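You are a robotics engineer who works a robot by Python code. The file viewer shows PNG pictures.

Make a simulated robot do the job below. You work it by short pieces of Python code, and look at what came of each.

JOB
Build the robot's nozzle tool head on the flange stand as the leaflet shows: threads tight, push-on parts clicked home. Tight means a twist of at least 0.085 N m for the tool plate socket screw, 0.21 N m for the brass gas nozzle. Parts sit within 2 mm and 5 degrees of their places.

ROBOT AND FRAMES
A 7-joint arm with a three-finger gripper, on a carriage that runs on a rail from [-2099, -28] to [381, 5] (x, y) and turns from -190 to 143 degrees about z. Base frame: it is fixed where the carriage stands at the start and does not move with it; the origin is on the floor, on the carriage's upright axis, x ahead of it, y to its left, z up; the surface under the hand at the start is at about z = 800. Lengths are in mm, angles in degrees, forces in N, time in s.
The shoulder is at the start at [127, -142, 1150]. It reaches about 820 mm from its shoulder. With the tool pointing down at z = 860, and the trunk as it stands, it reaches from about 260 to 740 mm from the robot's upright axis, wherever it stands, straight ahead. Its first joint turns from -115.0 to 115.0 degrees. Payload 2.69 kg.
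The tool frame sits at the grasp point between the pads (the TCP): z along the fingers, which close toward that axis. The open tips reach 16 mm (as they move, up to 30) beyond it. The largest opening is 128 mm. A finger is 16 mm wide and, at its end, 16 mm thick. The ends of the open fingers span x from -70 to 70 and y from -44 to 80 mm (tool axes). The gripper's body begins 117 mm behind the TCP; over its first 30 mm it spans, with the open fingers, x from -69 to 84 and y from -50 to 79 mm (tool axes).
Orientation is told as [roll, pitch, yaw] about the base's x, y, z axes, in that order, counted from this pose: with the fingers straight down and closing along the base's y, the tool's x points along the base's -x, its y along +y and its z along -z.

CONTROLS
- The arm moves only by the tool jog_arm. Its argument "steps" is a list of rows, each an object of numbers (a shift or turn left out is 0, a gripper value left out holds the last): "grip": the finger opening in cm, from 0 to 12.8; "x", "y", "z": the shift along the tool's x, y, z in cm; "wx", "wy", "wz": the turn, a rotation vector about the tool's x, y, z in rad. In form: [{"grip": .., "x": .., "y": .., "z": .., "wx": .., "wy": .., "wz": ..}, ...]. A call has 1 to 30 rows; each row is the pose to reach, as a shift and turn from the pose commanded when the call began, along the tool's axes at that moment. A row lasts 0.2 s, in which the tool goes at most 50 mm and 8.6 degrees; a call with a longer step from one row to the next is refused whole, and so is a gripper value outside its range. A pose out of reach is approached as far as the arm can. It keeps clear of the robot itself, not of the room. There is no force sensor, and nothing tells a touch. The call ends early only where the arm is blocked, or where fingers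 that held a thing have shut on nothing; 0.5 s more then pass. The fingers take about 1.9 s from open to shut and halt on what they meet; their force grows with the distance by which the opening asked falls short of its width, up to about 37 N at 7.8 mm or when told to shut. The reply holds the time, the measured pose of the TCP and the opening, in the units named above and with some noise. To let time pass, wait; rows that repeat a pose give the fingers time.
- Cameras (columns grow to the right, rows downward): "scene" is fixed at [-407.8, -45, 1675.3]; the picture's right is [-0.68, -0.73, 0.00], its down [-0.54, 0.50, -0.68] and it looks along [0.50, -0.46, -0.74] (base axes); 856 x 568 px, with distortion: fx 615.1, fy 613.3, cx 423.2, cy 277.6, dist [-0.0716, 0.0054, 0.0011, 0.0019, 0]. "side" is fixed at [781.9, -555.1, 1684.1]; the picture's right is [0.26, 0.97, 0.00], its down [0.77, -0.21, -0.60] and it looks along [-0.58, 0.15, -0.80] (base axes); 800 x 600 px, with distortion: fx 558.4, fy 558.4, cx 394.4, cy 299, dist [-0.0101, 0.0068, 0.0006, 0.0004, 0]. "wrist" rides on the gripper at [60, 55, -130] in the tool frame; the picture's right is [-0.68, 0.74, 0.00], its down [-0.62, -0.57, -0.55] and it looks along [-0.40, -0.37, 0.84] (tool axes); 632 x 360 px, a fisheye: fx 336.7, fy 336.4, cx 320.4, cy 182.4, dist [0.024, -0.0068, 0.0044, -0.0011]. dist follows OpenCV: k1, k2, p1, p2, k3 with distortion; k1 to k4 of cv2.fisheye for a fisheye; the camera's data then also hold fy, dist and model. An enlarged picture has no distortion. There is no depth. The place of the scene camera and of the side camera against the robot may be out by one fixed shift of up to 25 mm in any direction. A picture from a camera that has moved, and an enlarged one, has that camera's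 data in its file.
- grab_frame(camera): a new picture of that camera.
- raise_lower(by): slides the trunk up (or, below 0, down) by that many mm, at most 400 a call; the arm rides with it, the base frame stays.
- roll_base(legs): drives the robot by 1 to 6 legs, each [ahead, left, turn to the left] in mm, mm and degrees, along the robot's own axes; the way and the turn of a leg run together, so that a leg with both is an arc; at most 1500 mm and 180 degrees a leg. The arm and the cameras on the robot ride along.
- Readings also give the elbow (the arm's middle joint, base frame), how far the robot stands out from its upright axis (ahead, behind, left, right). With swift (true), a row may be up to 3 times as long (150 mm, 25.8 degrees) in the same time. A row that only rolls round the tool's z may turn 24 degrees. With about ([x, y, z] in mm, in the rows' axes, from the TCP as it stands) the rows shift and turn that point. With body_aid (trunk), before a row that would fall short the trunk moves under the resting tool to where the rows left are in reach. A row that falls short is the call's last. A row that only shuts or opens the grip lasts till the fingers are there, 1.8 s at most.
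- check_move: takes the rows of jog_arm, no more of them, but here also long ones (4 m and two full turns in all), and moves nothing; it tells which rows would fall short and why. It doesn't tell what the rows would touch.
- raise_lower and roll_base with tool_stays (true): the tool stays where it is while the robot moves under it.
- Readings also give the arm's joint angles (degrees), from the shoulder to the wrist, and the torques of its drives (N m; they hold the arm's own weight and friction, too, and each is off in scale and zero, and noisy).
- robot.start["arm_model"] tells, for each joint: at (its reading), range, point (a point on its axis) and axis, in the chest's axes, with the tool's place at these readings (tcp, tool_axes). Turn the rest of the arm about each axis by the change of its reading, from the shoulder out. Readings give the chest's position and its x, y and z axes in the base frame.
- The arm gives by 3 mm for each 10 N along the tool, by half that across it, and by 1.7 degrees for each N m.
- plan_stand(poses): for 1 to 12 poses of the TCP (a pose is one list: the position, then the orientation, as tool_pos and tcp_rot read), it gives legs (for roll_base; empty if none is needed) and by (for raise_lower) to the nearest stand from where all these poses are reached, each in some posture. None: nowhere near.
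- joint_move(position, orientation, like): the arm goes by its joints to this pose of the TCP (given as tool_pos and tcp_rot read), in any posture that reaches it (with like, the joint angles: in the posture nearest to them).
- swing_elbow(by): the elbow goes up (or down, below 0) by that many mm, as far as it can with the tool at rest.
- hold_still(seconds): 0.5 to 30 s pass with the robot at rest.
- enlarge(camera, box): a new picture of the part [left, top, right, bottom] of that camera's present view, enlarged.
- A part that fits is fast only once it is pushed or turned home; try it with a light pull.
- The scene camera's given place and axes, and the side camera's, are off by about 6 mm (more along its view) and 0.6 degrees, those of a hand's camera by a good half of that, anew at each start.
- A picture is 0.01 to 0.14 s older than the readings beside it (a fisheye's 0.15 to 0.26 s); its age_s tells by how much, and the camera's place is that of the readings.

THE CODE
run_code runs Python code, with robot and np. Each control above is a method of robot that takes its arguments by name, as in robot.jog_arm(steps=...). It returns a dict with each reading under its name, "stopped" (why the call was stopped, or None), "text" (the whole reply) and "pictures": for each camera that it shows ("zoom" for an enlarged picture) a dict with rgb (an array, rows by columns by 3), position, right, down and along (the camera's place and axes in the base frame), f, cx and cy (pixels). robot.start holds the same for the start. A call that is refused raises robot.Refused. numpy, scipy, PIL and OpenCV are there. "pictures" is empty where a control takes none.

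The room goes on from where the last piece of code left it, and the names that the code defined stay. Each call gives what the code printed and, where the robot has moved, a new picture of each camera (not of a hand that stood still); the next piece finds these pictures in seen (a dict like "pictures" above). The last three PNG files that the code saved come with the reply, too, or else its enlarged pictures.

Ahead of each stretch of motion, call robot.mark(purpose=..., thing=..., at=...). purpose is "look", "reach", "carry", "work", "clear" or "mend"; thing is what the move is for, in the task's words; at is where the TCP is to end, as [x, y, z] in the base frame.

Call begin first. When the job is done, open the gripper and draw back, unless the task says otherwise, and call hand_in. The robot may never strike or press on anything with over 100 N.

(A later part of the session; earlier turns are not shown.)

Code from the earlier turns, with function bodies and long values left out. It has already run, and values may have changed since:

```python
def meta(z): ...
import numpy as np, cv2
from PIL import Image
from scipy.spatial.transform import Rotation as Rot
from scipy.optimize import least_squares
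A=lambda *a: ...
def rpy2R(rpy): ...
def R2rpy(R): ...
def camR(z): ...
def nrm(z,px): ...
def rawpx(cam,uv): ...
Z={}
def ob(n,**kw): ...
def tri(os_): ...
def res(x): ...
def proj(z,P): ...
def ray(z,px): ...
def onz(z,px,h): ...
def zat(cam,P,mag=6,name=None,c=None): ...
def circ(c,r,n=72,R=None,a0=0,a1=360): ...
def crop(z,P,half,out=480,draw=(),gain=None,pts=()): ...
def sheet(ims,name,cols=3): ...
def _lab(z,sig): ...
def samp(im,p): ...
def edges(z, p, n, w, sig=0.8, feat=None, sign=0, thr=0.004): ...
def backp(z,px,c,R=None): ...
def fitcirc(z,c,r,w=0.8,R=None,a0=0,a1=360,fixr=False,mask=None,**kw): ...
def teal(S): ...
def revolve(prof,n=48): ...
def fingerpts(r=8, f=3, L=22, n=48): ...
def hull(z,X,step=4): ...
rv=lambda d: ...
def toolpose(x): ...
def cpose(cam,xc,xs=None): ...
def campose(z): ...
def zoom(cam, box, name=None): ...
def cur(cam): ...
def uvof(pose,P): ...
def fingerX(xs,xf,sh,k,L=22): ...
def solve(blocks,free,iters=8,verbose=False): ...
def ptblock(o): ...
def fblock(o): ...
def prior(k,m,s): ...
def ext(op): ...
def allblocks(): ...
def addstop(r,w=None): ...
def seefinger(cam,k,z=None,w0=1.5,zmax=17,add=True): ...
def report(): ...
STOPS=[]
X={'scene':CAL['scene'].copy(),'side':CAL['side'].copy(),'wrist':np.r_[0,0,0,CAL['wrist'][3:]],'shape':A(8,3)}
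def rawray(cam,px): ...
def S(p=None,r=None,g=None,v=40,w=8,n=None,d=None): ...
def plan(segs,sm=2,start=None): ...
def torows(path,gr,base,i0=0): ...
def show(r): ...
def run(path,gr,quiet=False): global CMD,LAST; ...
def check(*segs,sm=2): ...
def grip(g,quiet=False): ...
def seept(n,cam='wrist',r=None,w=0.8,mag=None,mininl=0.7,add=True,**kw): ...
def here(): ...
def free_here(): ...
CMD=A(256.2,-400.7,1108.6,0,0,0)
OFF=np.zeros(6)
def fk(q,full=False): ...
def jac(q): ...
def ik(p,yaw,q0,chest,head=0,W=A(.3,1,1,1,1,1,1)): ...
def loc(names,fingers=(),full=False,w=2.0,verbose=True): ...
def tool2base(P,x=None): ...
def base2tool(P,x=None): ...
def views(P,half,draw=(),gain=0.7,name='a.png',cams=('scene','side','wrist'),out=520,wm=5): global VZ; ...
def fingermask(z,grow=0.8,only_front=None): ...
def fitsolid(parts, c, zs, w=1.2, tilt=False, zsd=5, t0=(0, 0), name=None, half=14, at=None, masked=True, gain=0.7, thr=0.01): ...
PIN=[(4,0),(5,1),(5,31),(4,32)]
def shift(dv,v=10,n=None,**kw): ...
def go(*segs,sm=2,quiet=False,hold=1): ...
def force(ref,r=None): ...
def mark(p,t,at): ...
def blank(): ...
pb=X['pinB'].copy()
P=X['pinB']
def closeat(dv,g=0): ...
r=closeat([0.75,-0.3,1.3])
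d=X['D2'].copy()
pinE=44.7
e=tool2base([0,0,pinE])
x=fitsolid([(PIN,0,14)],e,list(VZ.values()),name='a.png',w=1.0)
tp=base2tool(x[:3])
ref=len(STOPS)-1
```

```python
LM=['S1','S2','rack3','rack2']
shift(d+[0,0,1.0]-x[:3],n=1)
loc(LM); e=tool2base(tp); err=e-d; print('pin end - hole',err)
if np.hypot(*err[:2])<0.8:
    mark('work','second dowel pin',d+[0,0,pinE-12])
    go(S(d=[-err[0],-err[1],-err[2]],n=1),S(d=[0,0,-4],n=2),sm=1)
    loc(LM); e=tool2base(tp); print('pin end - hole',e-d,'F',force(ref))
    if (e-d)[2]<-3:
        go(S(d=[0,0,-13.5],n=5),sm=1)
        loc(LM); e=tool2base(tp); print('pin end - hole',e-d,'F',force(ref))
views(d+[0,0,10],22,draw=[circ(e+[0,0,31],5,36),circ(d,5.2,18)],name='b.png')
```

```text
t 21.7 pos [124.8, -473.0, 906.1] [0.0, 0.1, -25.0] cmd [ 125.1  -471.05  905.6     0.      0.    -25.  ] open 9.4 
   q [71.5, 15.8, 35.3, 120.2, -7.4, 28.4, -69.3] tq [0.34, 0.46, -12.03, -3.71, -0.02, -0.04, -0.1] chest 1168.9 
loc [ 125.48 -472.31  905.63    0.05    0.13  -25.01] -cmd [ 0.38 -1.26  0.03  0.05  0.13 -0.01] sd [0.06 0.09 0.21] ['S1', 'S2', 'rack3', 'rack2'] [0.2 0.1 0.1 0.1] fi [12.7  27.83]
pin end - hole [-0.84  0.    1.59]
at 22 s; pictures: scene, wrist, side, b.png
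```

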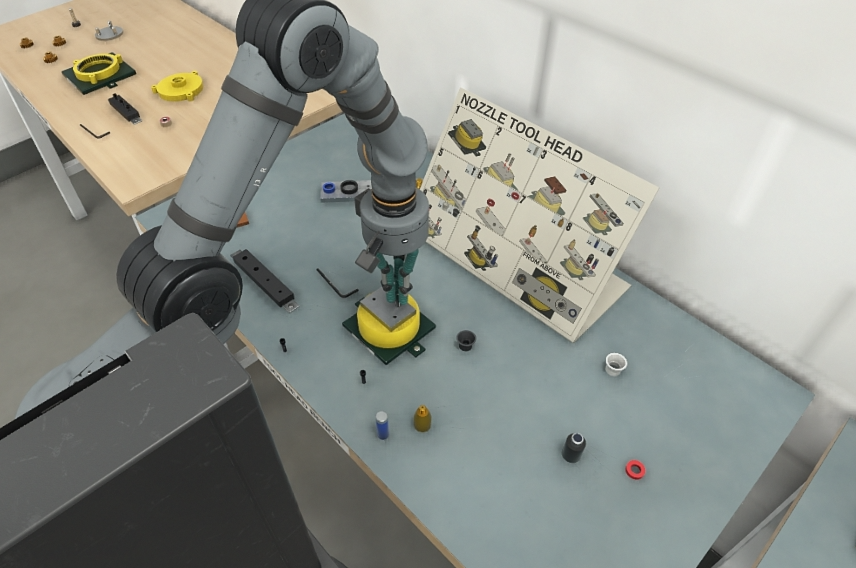

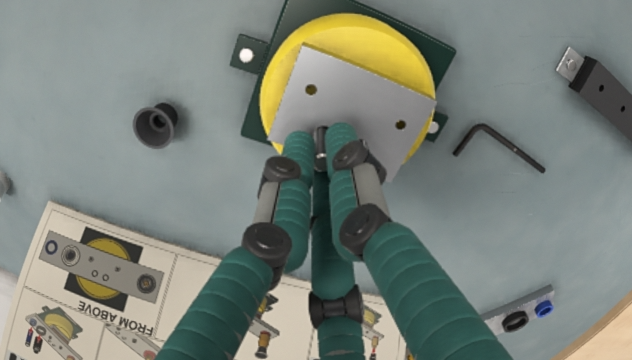

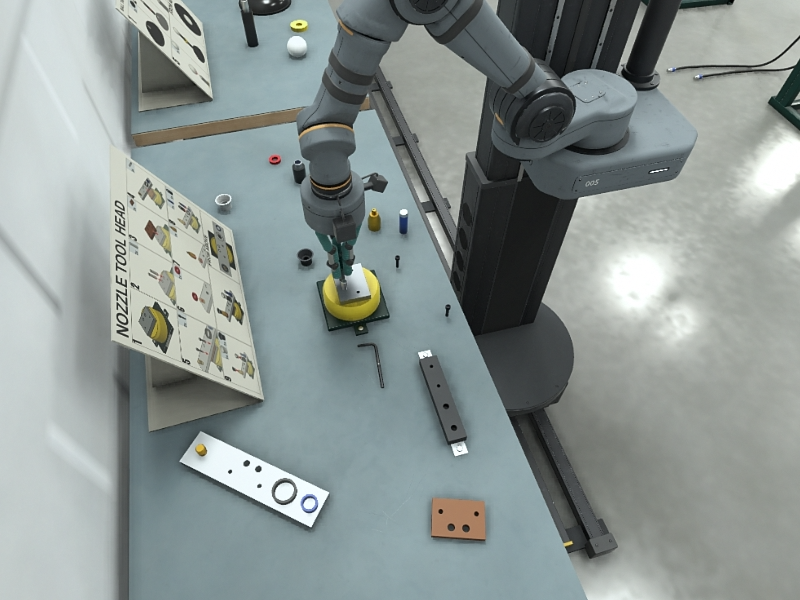

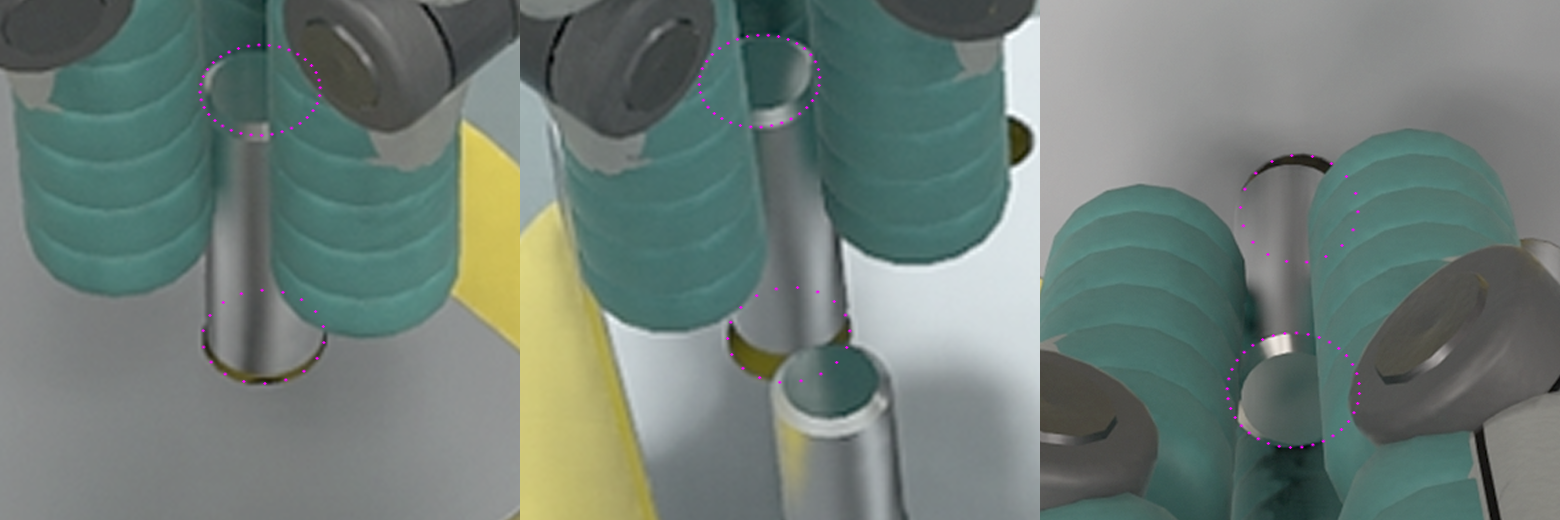

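```python
mark('work','second dowel pin',d+[0,0,pinE-12])
go(S(d=[-err[0]*.9,-err[1],-1.2],n=1),S(d=[0,0,-4.5],n=2),sm=1)
loc(LM); e=tool2base(tp); print('pin end - hole',e-d,'F',force(ref))
if (e-d)[2]<-3:
    go(S(d=[0,0,-13.5],n=5),sm=1)
    loc(LM); e=tool2base(tp); print('pin end - hole',e-d,'F',force(ref))
    if (e-d)[2]<-11.5:
        go(S(d=[0,0,(here()-CMD)[2]+1.2],n=2),sm=1)
        loc(LM); e=tool2base(tp); print('pin end - hole',e-d,'F',force(ref))
views(d+[0,0,10],22,draw=[circ(e+[0,0,31],5,36),circ(d,5.2,18)],name='b.png')
```

```text
t 22.8 pos [125.7, -470.7, 900.8] [-0.3, -0.1, -25.0] cmd [ 125.86 -471.06  899.9     0.      0.    -25.  ] open 9.4 
   q [71.2, 16.0, 36.1, 120.5, -7.0, 26.7, -68.8] tq [0.11, 0.35, -10.59, -2.26, 0.05, 0.66, -0.07] chest 1168.9 
loc [ 126.43 -471.95  900.33   -0.27   -0.08  -24.96] -cmd [ 0.58 -0.89  0.43 -0.27 -0.08  0.04] sd [0.05 0.09 0.2 ] ['S1', 'S2', 'rack3', 'rack2'] [0.2 0.1 0.1 0.1] fi [12.7  27.83]
pin end - hole [ 0.16  0.07 -3.71] F [ 0.13 -2.63  2.27]
t 24.3 pos [126.0, -472.1, 892.4] [-0.3, -0.2, -25.0] cmd [ 125.86 -471.06  886.4     0.      0.    -25.  ] open 9.4 
   q [71.2, 16.2, 37.8, 120.4, -6.2, 25.0, -68.7] tq [0.83, 0.64, -6.55, -0.84, -0.27, 0.53, -0.12] chest 1170.3 
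loc [ 125.96 -471.91  892.12   -0.3    -0.23  -24.97] -cmd [ 0.11 -0.86  5.72 -0.3  -0.23  0.03] sd [0.05 0.08 0.2 ] ['S1', 'S2', 'rack3'] [0.3 0.2 0.1] fi [12.7  27.83]
pin end - hole [ -0.21   0.03 -11.92] F [ 2.09 -2.21 15.03]
t 25.4 pos [126.3, -472.5, 894.5] [-0.1, -0.2, -25.0] cmd [ 125.86 -471.06  893.32    0.      0.    -25.  ] open 9.4 
   q [71.2, 16.2, 37.4, 120.5, -6.4, 25.5, -68.8] tq [0.74, 0.6, -11.86, -2.54, -0.27, 0.88, -0.15] chest 1168.5 
loc [ 125.98 -472.    892.73   -0.15   -0.1   -24.98] -cmd [ 0.12 -0.94 -0.59 -0.15 -0.1   0.02] sd [0.05 0.08 0.19] ['S1', 'S2', 'rack3', 'rack2'] [0.1 0.  0.  0.1] fi [12.7  27.83]
pin end - hole [ -0.24   0.1  -11.31] F [ 2.07 -3.61 -2.9 ]
at 25 s; pictures: scene, wrist, side, b.png
```

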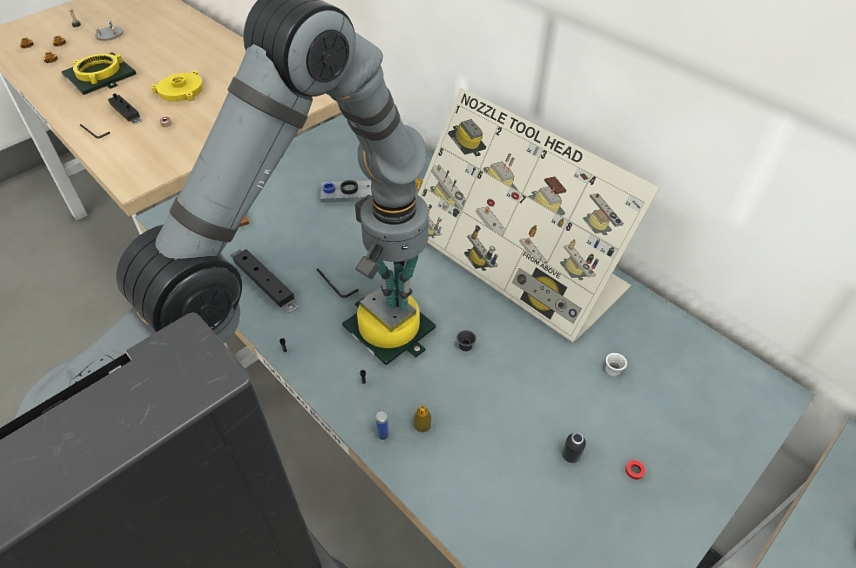

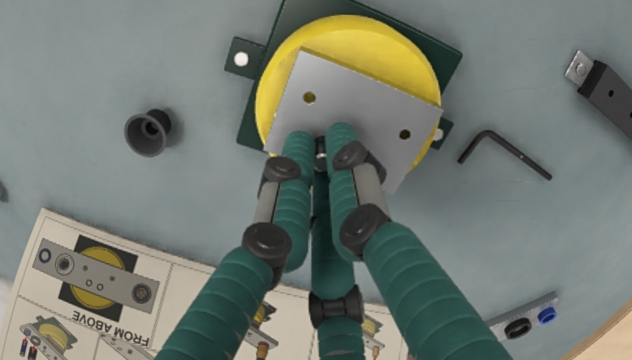

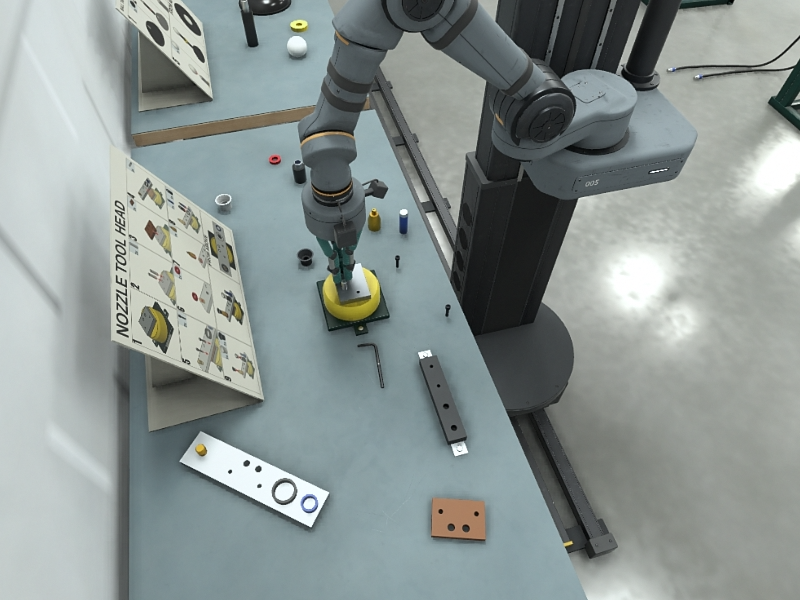

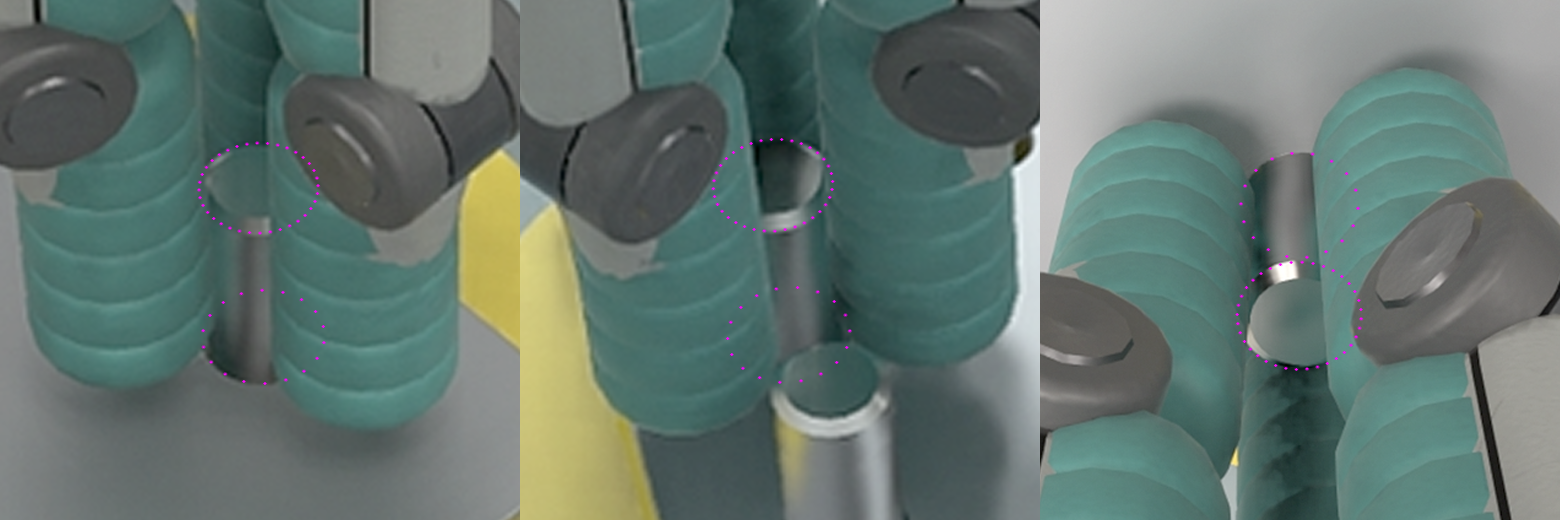

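```python
d1=X['D1']; s1=X['S1']
ims=[crop(Z[c+'_D1'],d1,8,gain=0.6,draw=[circ(d1-[0,0,h],5.2,n) for h,n in((12,60),(14,20))]) for c in ('wrist','side')]
ims+=[crop(Z['wrist_S1'],s1,6,gain=0.6,draw=[circ(s1-[0,0,h],3.05,n) for h,n in((8,60),(12,20))])]
sheet(ims,'a.png')
z=zoom('scene',[455,205,555,285],'b.png')
```

```text
at 25 s; pictures: a.png, b.png
```

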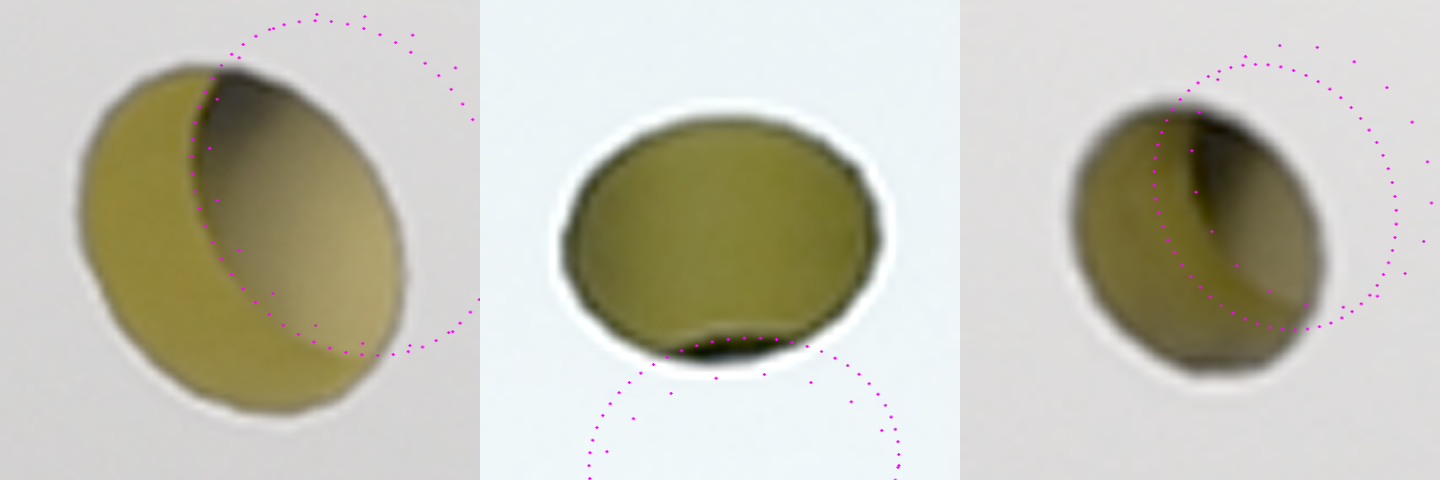

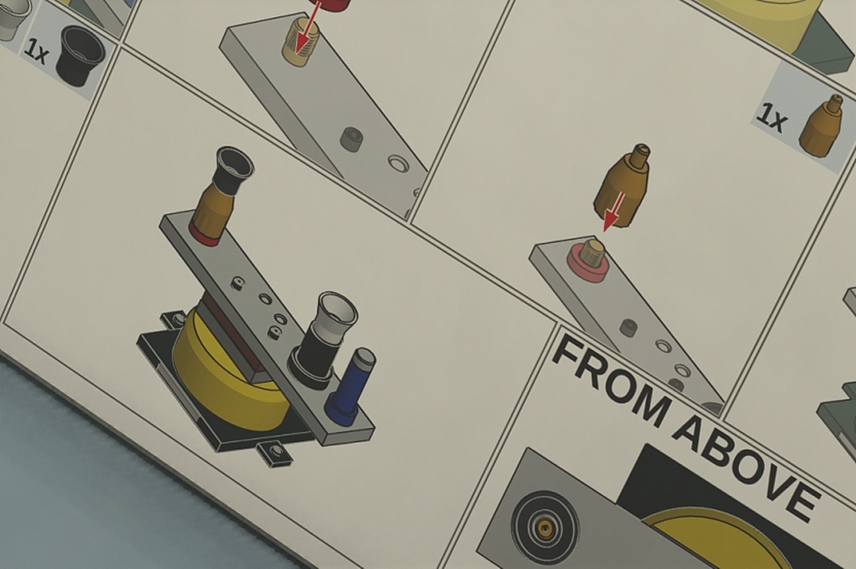

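```python
go(S(d=[0,-0.3,-2.2],n=1),sm=1)
mark('clear','second dowel pin',here()[:3]+[0,0,45])
grip(24)
go(S(d=[0,0,28],v=16),S(d=[0,0,20],v=16,g=90))
loc(['S1','S2','rack3','rack2'])
def frame(g):
    s0,b0,b1,s1=[X[n] for n in g]; m=(s0+s1)/2; u=(s1-s0)[:2]*54+(b1-b0)[:2]*22; a=np.degrees(np.arctan2(u[1],u[0]))
    R=rv([0,0,a])
    if (R.T@((b0+b1)/2-m))[1]>0: a=(a+360)%360-180; R=rv([0,0,a])
    return (s0+s1+b0+b1)/4+R@A(0,4,0),a
for g in (['S2','D2','D1','S1'],['sp0','sp1','sp2','sp3'],['pl0','pl1','pl2','pl3']):
    o,a=frame(g); print(o,a,[(X[n]-o)@rv([0,0,a]) for n in g])
o,a=frame(['sp0','sp1','sp2','sp3']); print('spacer',[(onz(Z['sd_sp'],p,o[2])-o)@rv([0,0,a]) for p in ((251,168.5),(559.5,188.5),(565.5,415),(245,392))])
o,a=frame(['pl0','pl1','pl2','pl3']); print('plate',[(onz(Z['sd_plate'],p,o[2])-o)@rv([0,0,a]) for p in ((148,98),(50,238),(662,541),(742,381))])
o,a=frame(['S2','D2','D1','S1']); print('stand',[(X[n]-o)@rv([0,0,a]) for n in ('c1','c2','c3','c4')])
views((X['D1']+X['D2'])/2+[0,0,10],25,draw=[circ(X[n]+[0,0,19],5,30) for n in ('D1','D2')],wm=4)
```

```text
t 26.1 pos [126.3, -472.5, 894.0] [-0.1, -0.2, -25.0] cmd [ 125.86 -471.36  891.12    0.      0.    -25.  ] open 9.4 
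   q [71.2, 16.2, 37.6, 120.4, -6.3, 25.3, -68.8] tq [0.57, 0.79, -10.12, -2.17, -0.19, 0.58, -0.1] chest 1168.7 
t 26.9 pos [124.2, -470.9, 891.4] [-0.1, -0.1, -25.2] cmd [ 125.86 -471.36  891.12    0.      0.    -25.  ] open 24.3 
   q [71.2, 16.2, 37.7, 120.6, -6.2, 25.0, -68.8] tq [0.03, -0.07, -11.81, -3.92, -0.14, 0.08, -0.02] chest 1168.6 
t 28.6 pos [125.0, -472.6, 941.6] [-0.1, 0.0, -24.9] cmd [ 125.86 -471.36  939.12    0.      0.    -25.  ] open 80.8 
   q [71.7, 15.2, 29.6, 119.4, -9.4, 35.8, -71.0] tq [-0.28, 0.15, -11.49, -4.17, 0.04, -0.09, -0.09] chest 1168.6 
loc [ 125.64 -471.82  939.73   -0.11    0.03  -24.93] -cmd [-0.22 -0.47  0.61 -0.11  0.03  0.07] sd [0.09 0.15 0.3 ] ['S2', 'rack3', 'rack2'] [0.1 0.  0.2] fi [48.4  27.54]
[ 137.02 -457.26  859.34] 0.7706809055579358 [array([-27.03,   7.01,   0.  ]), array([-10.99, -15.  ,  -0.  ]), array([ 11.  , -15.02,  -0.  ]), array([27.02,  7.02,  0.  ])]
[ 580.86 -391.19  808.4 ] 71.37371439335851 [array([26.98,  6.98, -0.  ]), array([ 10.98, -14.96,  -0.01]), array([-10.98, -15.04,   0.  ]), array([-26.98,   7.01,   0.01])]
[ 435.84 -691.14  811.4 ] -129.38286100072068 [array([-26.94,   6.98,  -0.  ]), array([-11.02, -14.98,   0.  ]), array([ 10.99, -14.98,   0.  ]), array([26.97,  6.98, -0.  ])]
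spacer [array([-39.86,  26.49,   0.  ]), array([39.91, 26.76,  0.  ]), array([ 39.68, -28.72,  -0.  ]), array([-39.99, -28.63,   0.  ])]
plate [array([110.04, -28.93,   0.  ]), array([109.74,  27.16,   0.  ]), array([-130.96,   26.62,    0.  ]), array([-129.91,  -28.98,    0.  ])]
stand [array([ 39.57, -29.69,  -0.12]), array([39.92, 27.73,  0.1 ]), array([-39.82,  27.75,  -0.31]), array([-40.02, -29.58,  -0.28])]
at 29 s; pictures: scene, wrist, side, a.png
```

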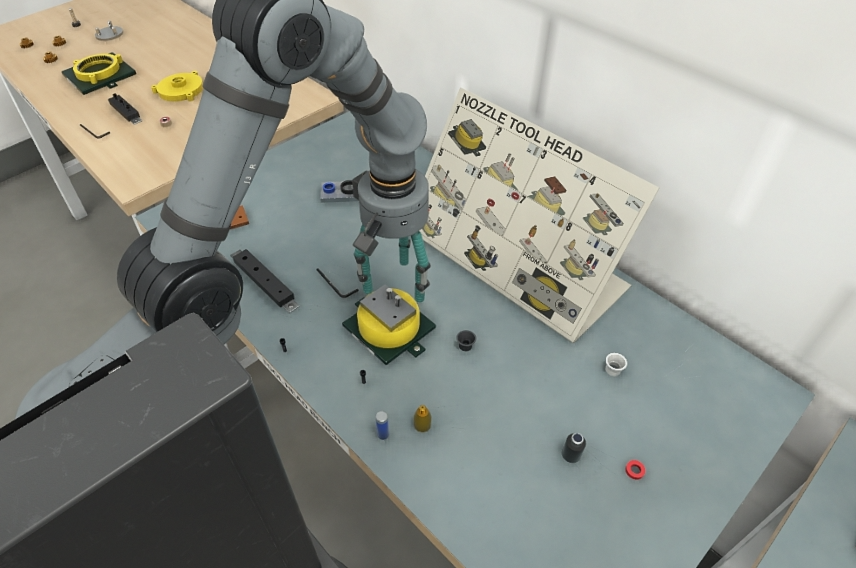

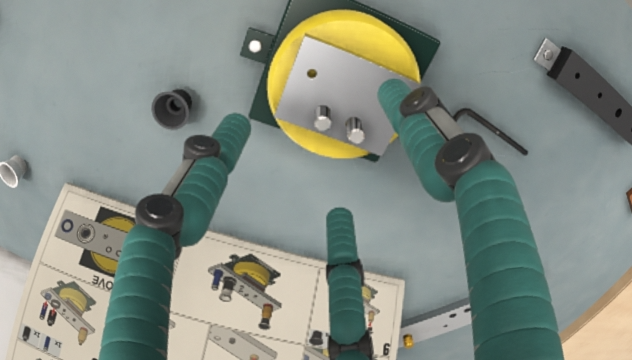

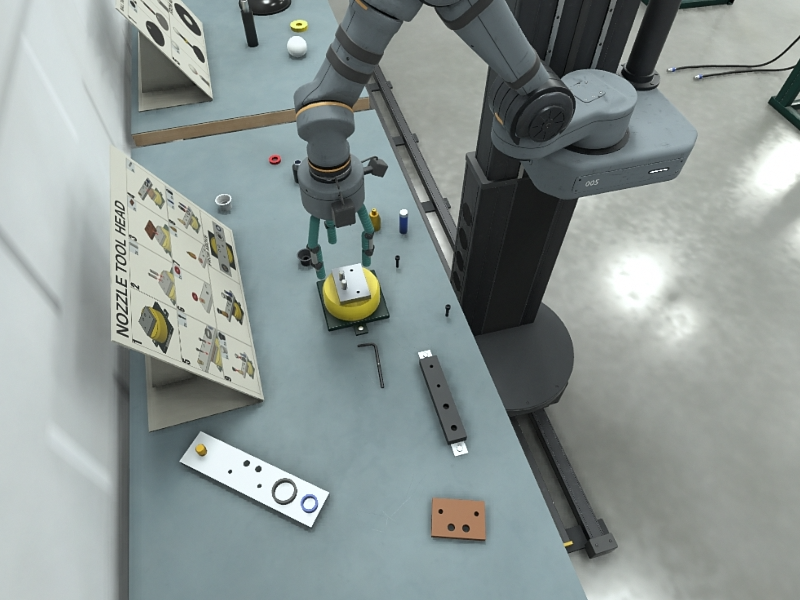

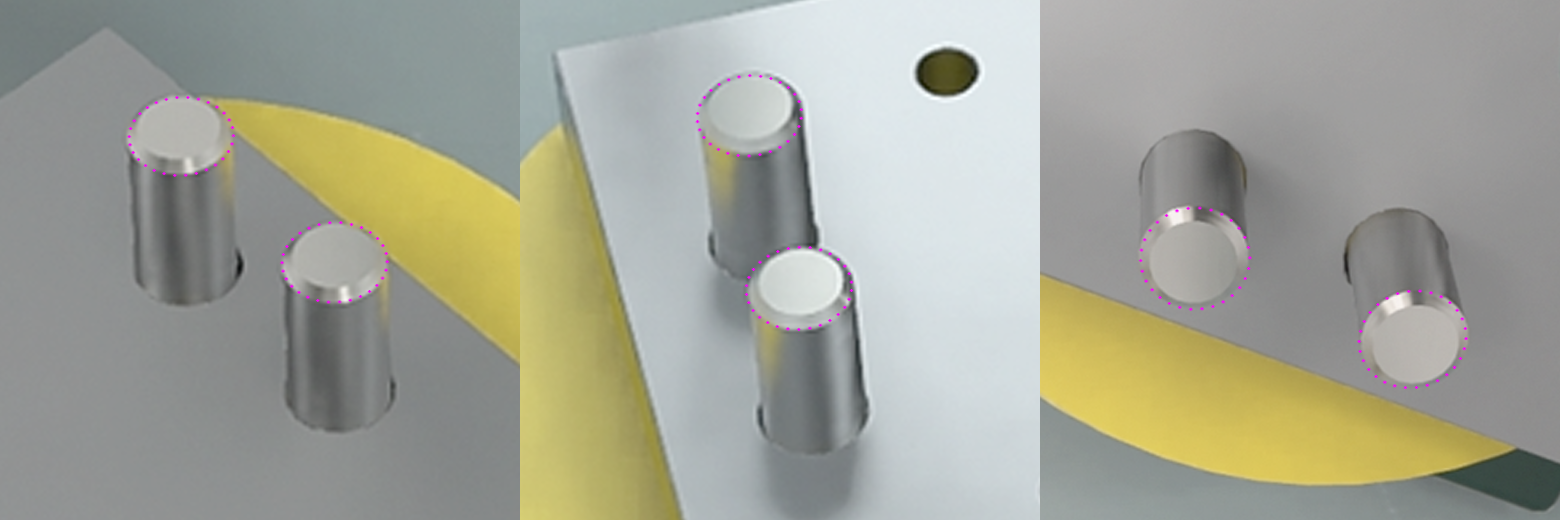

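```python
_frame=frame
def frame(g):
    o,a=_frame(g); return o-rv([0,0,a])@A(0,1,0),a
SO,SA=frame(['S2','D2','D1','S1'])
def roll(legs,**kw):
    global CMD,LAST
    r=robot.roll_base(legs=legs,**kw); LAST=r; k=addstop(r); y=CMD[5]
    CMD=STOPS[k]['read'].copy(); CMD[3:5]=0; CMD[5]=y+(CMD[5]-y+180)%360-180; OFF[:]=0; show(r); print(r['robot x, y, heading'],r['stands out'])
    if r['stopped']: print(r['text']); raise RuntimeError('stopped')
    return r
o,a=frame(['sp0','sp1','sp2','sp3']); gp=o+rv([0,0,a])@A(6.4,0,0); print(o,a,gp)
mark('reach','spacer plate',[gp[0],gp[1],830])
roll([[362.2,4.7,0]])
segs=[S([gp[0],gp[1],885],a-90,g=84),S([gp[0],gp[1],845],v=15)]
t=check(*segs)
if 'every row' in t:
    go(*segs)
    ims=loc(['sp0','sp1','sp2','sp3','rack0','rack1','pl0'],fingers=('scene','side','wrist'),full=True,w=2.5); sheet(ims,'a.png')
    o,a=frame(['sp0','sp1','sp2','sp3']); gp=o+rv([0,0,a])@A(6.4,0,0); print(gp,a-90)
```

```text
[ 581.8  -391.51  808.4 ] 71.37371439335851 [ 583.85 -385.45  808.4 ]
t 31.3 pos [486.5, -467.5, 940.7] [-0.1, 0.1, -24.9] cmd [ 487.31 -467.65  940.06    0.      0.    -24.9 ] open 89.6 
   q [71.8, 15.3, 29.6, 119.5, -9.4, 35.8, -71.1] tq [0.01, 0.11, -11.3, -4.38, -0.13, 0.0, -0.01] chest 1170.7 
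[363.2, 2.6, 0.1] [231.0, 2672.0, 220.0, 538.0]
9 rows: every row is in reach
t 33.4 pos [583.2, -385.8, 844.8] [0.1, 0.3, -18.7] cmd [ 583.85 -385.45  845.      0.      0.    -18.63] open 83.2 
   q [56.9, 16.7, 43.1, 133.6, -2.3, 4.0, -54.6] tq [0.49, -0.15, -11.4, -1.77, 0.06, -0.03, -0.13] chest 1170.7 
scene [ 10.38   6.53 -10.15   0.02   0.19  -0.22] px rms 0.38 max 1.47
side [ 4.95  4.49 -8.09  0.11  0.24 -0.17] px rms 0.26 max 0.58
wrist [ 0.75 -1.36  4.49 -0.18  0.1   0.1 ] px rms 0.26 max 1.07
loc [ 583.5  -384.95  844.38    0.14    0.23  -18.62] -cmd [-0.35  0.5  -0.62  0.14  0.23  0.01] sd [0.44 0.26 0.28] ['sp0', 'sp1', 'sp2', 'sp3'] [0.5 0.2 0.4 0.4] fi [49.81 27.2 ]
[ 583.47 -385.82  808.58] -18.644470020971454
at 33 s; pictures: scene, wrist, side, a.png
```

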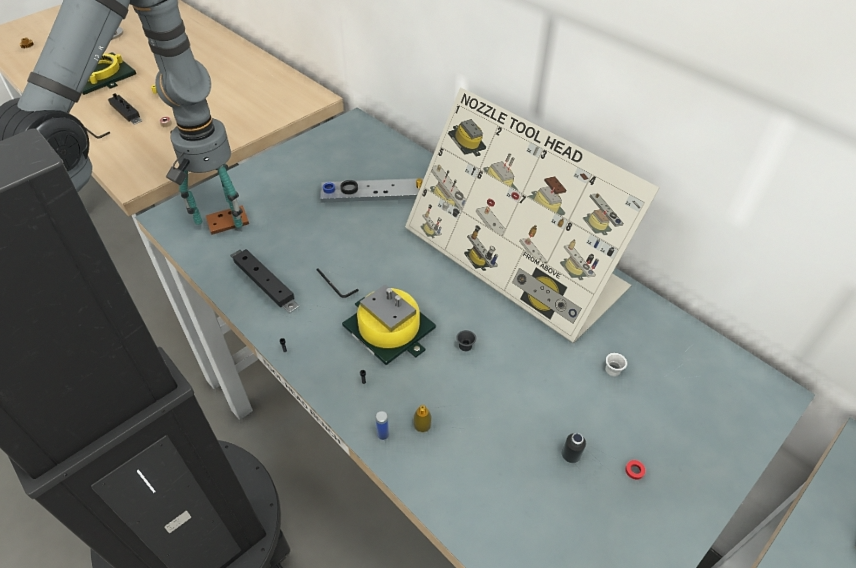

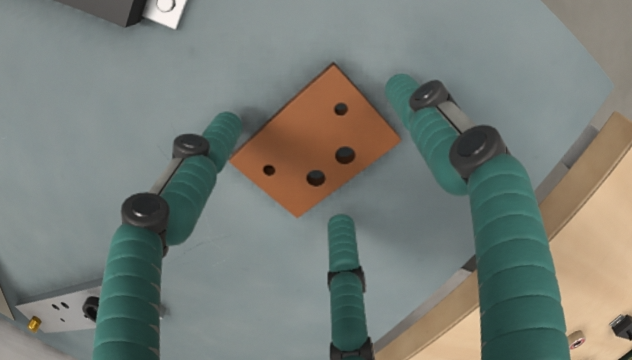

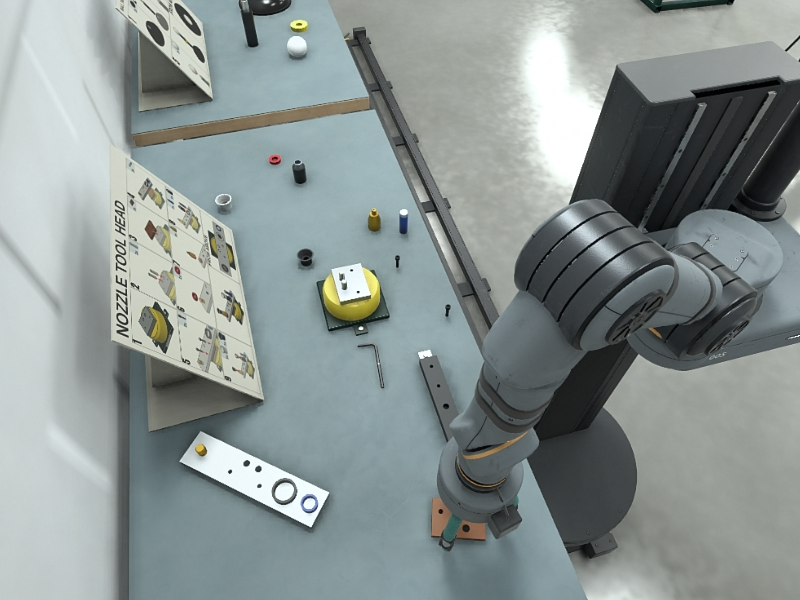

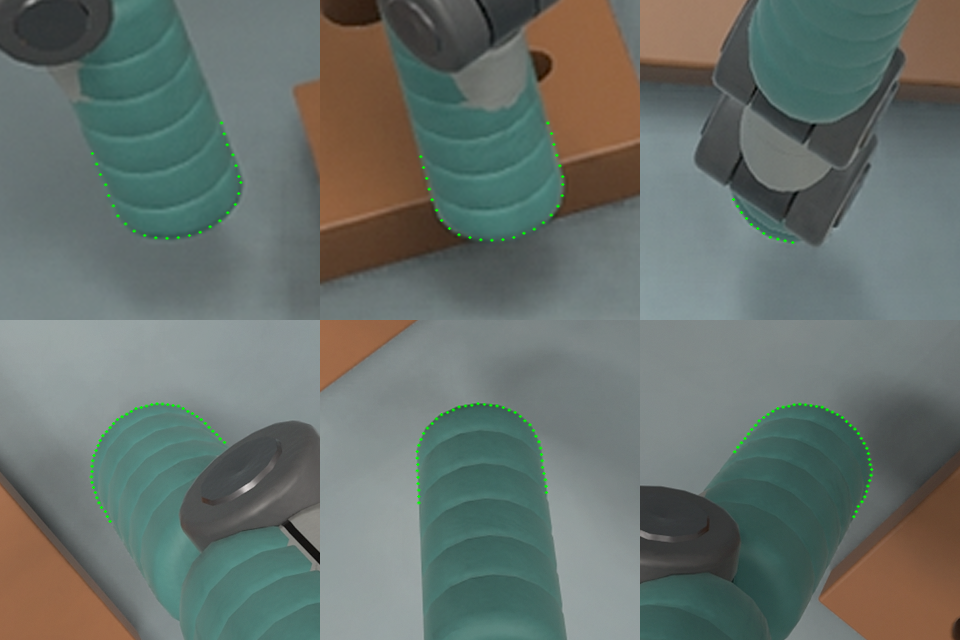

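```python
def trunk(by,**kw):
    global CMD,LAST
    r=robot.raise_lower(by=by,**kw); LAST=r; k=addstop(r)
    if not kw: CMD=CMD+[0,0,by,0,0,0]
    show(r)
    if r['stopped']: print(r['text']); raise RuntimeError('stopped')
SP=['sp0','sp1','sp2','sp3']
trunk(-13)
loc(SP); dv=np.r_[gp[:2],830.0]-here()[:3]; print(dv); assert np.abs(dv).max()<4
r=closeat(dv,58)
ims=loc([],fingers=('wrist',))
print([ (f['c']-X[n]) for n in SP for f in [seept(n,add=False,w=2)] if f])
views(gp,55,wm=2,cams=('scene','wrist'),out=700)
```

```text
t 34.3 pos [584.4, -384.4, 831.3] [0.1, 0.3, -18.7] cmd [ 583.85 -385.45  832.      0.      0.    -18.63] open 83.2 
   q [56.6, 17.1, 43.0, 133.8, -2.5, 3.8, -54.4] tq [0.13, -0.02, -10.81, -2.16, -0.03, 0.02, -0.11] chest 1156.9 
loc [ 583.21 -384.59  830.86    0.03    0.25  -18.64] -cmd [-0.63  0.86 -1.14  0.03  0.25 -0.01] sd [0.06 0.08 0.17] ['sp0', 'sp1', 'sp2', 'sp3'] [0.2 0.2 0.2 0.1] fi [49.6 27.2]
[ 0.26 -1.22 -0.86]
t 35.3 pos [584.0, -386.1, 831.3] [0.1, 0.3, -18.7] cmd [ 584.1  -386.67  831.14    0.      0.    -18.63] open 66.0 
   q [56.7, 17.0, 43.3, 133.4, -2.4, 4.0, -54.7] tq [0.28, -0.01, -11.18, -1.74, -0.04, -0.12, -0.03] chest 1157.0 
loc [ 584.   -386.08  830.75    0.15    0.21  -18.66] -cmd [-0.11  0.59 -0.39  0.15  0.21 -0.03] sd [0.6 0.6 0.6] [] [] fi [41.04 29.3 ]
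[array([ 0.45, -0.26,  0.  ]), array([ 0.54, -0.31,  0.  ]), array([ 0.48, -0.42,  0.  ]), array([ 0.39, -0.43,  0.  ])]
at 35 s; pictures: scene, wrist, side, a.png
```

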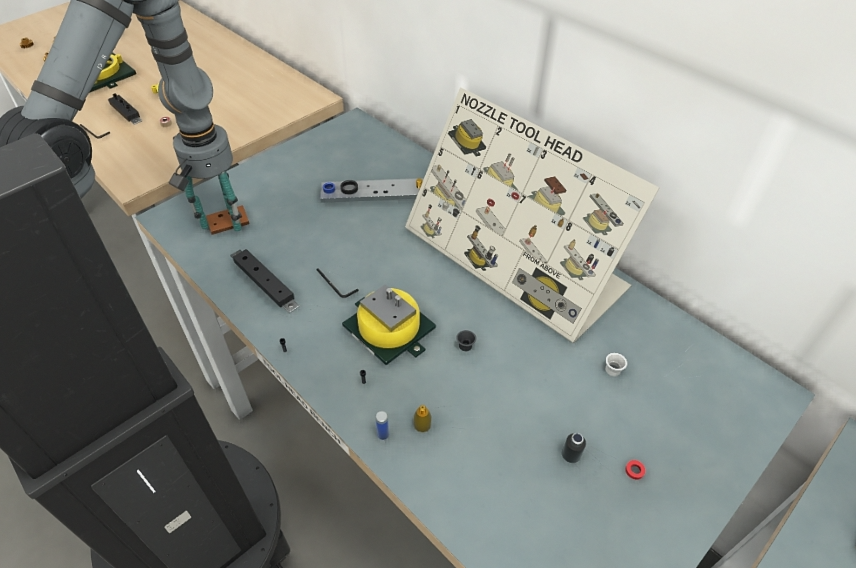

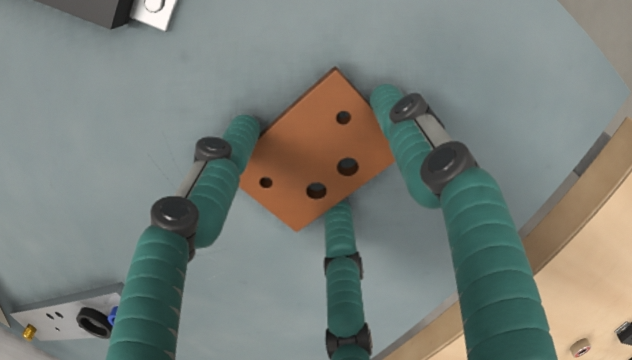

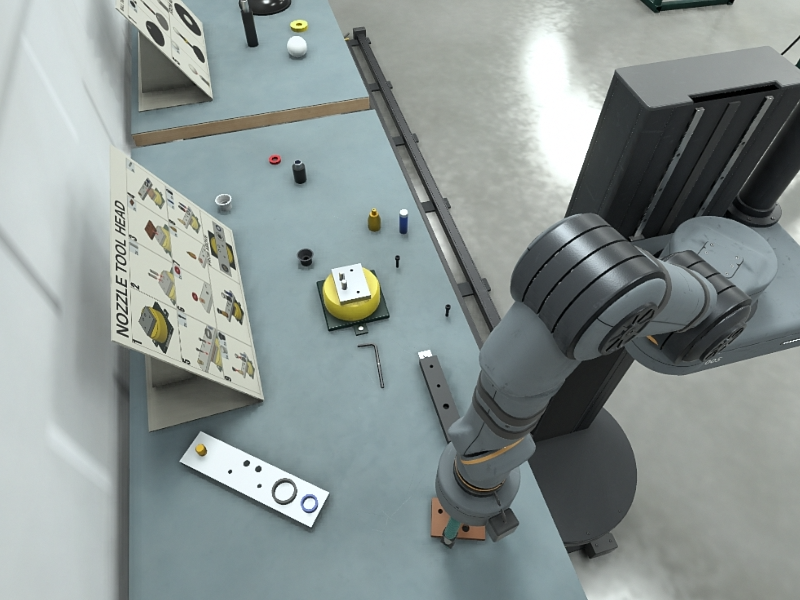

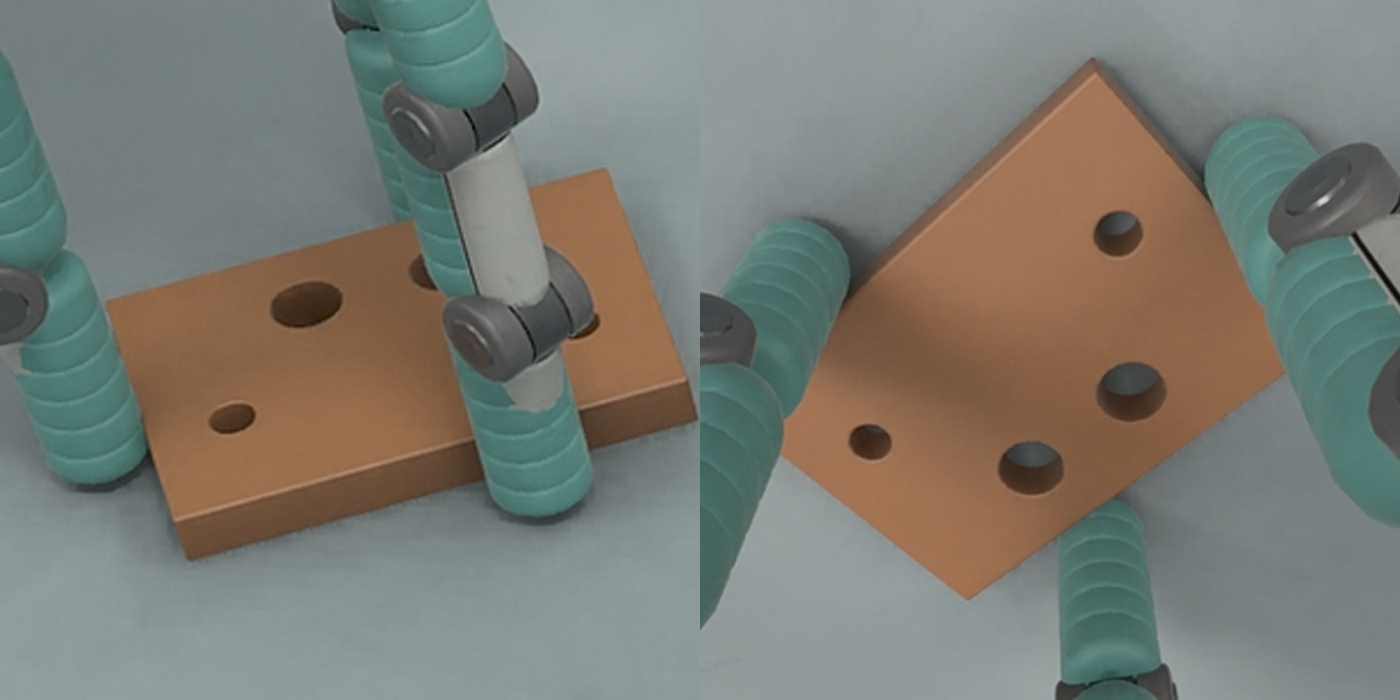

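```python
HOLES=[(A(27,8,0),3.45),(A(11,-14,0),5.42),(A(-11,-14,0),5.42),(A(-27,8,0),3.45)]
eul=lambda a: Rot.from_euler('xyz',a,degrees=True).as_matrix()
def part_in_base(pt):
    p,R=toolpose(here()); return np.r_[p+R@pt[0],Rot.from_matrix(R@pt[1]).as_euler('xyz',degrees=True)]
def part_in_tool(x):
    p,R=toolpose(here()); return R.T@(x[:3]-p),R.T@eul(x[3:])
def fitplate(x0,cams=('wrist','scene','side'),holes=HOLES,w=1.5,name=None,half=45,tsd=3):
    x=np.array(x0,float); O=[]; zs=[]
    for cam in cams:
        z=zat(cam,x[:3],6) if cam!='wrist' else zat(cam,x[:3]+eul(x[3:])@A(0,-3,0),3.5)
        if z is None: continue
        zs.append(z); fm=fingermask(z)
        for h,r in holes:
            R=eul(x[3:]); f=fitcirc(z,x[:3]+R@h,r,w=w,R=R,mask=fm)
            if f and f['inl']>0.55 and abs(f['r']-r)<0.3: O.append((z,h,f['px'],f['e']))
        fn=lambda x:np.r_[np.concatenate([(proj(z,x[:3]+eul(x[3:])@h)-px)/0.4 for z,h,px,e in O]+[np.zeros(1)]),(x-x0)/[3,3,1,tsd,tsd,3]]
        s=least_squares(fn,x,loss='soft_l1'); x=s.x
    print('plate fit',x,'n',[z['cam'][:2] for z,*_ in O],'res',np.abs(s.fun[:-7]).max().round(1) if O else None)
    if name: sheet([crop(z,x[:3],half,out=520,gain=.8,pts=[e[::3] for zz,h,px,e in O if zz is z]) for z in zs],name,len(zs))
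    return x
o,a=frame(SP); x=fitplate(np.r_[o,0,0,a],cams=('wrist',)); PT=part_in_tool(x); print(PT[0])
mark('carry','spacer plate',SO+[6.4,0,31])
go(S(d=[0,0,15],v=10),S(d=[0,0,90],v=35))
x=fitplate(part_in_base(PT),cams=('wrist',),name='a.png'); print(part_in_tool(x)[0])
assert np.abs(x[3:5]).max()<2 and LAST['opening']>62
roll([[0,0,-30]])
x=fitplate(part_in_base(PT),cams=('wrist',)); PT=part_in_tool(x); print(PT[0])
segs=[S(SO+[6.4,0,76],SA-90),S(SO+[6.4,0,31+20+4],v=10)]
t=check(*segs)
if 'every row' in t:
    go(*segs,hold=2)
    ims=loc(['rack3','rack2','rack1','pl0','pl3'],fingers=('scene','side','wrist'),w=2.5); sheet(ims,'b.png')
    x=fitplate(part_in_base(PT),name='a.png'); print(x-np.r_[SO,0,0,SA],part_in_tool(x)[0])
```

```text
plate fit [ 581.83 -392.19  808.68   -0.06   -0.08   71.41] n ['wr', 'wr', 'wr', 'wr'] res 0.2
[ 0.02 -6.53 22.05]
t 37.1 pos [584.7, -386.0, 935.8] [0.1, 0.3, -18.6] cmd [ 584.1  -386.67  936.14    0.      0.    -18.63] open 66.0 
   q [58.4, 14.1, 21.3, 133.1, -7.8, 29.8, -61.3] tq [0.5, 0.0, -9.76, -3.81, 0.03, 0.11, -0.13] chest 1156.9 
plate fit [ 583.04 -392.33  913.94    0.1    -0.33   71.6 ] n ['wr', 'wr', 'wr', 'wr'] res 0.1
[-0.  -6.6 21.9]
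t 39.2 pos [359.3, -443.3, 936.5] [-0.3, 0.3, -48.3] cmd [ 359.76 -444.55  935.69    0.      0.    -48.29] open 66.4 
   q [58.2, 14.3, 21.3, 133.4, -8.2, 29.2, -60.6] tq [-0.13, 0.08, -9.36, -4.29, -0.15, 0.09, -0.02] chest 1155.7 
[361.6, 5.4, -29.8] [296.0, 2363.0, 222.0, 1460.0]
plate fit [ 354.63 -448.97  913.79    0.06    0.31   41.85] n ['wr', 'wr', 'wr', 'wr'] res 0.2
[ 0.01 -6.65 21.94]
10 rows: every row is in reach
t 41.6 pos [143.8, -458.9, 917.3] [-0.4, -0.3, -89.3] cmd [ 143.43 -458.26  914.34    0.      0.    -89.23] open 65.9 
   q [75.3, 23.9, 36.2, 108.7, -10.6, 40.2, -49.9] tq [0.13, 0.1, -13.15, -4.58, 0.04, -0.06, -0.14] chest 1155.7 
loc [ 143.53 -458.74  916.53   -0.37   -0.29  -89.25] -cmd [ 0.1  -0.48  2.18 -0.37 -0.29 -0.02] sd [0.07 0.06 0.16] [] [] fi [40.83 29.29]
plate fit [ 136.69 -458.87  894.73   -0.26    0.41    0.92] n ['wr', 'wr', 'wr', 'wr', 'sc', 'sc', 'sc', 'si', 'si'] res 1.1
[-0.34 -0.61 35.38 -0.26  0.41  0.15] [ 0.07 -6.7  21.84]
at 42 s; pictures: scene, wrist, side, b.png, a.png
```

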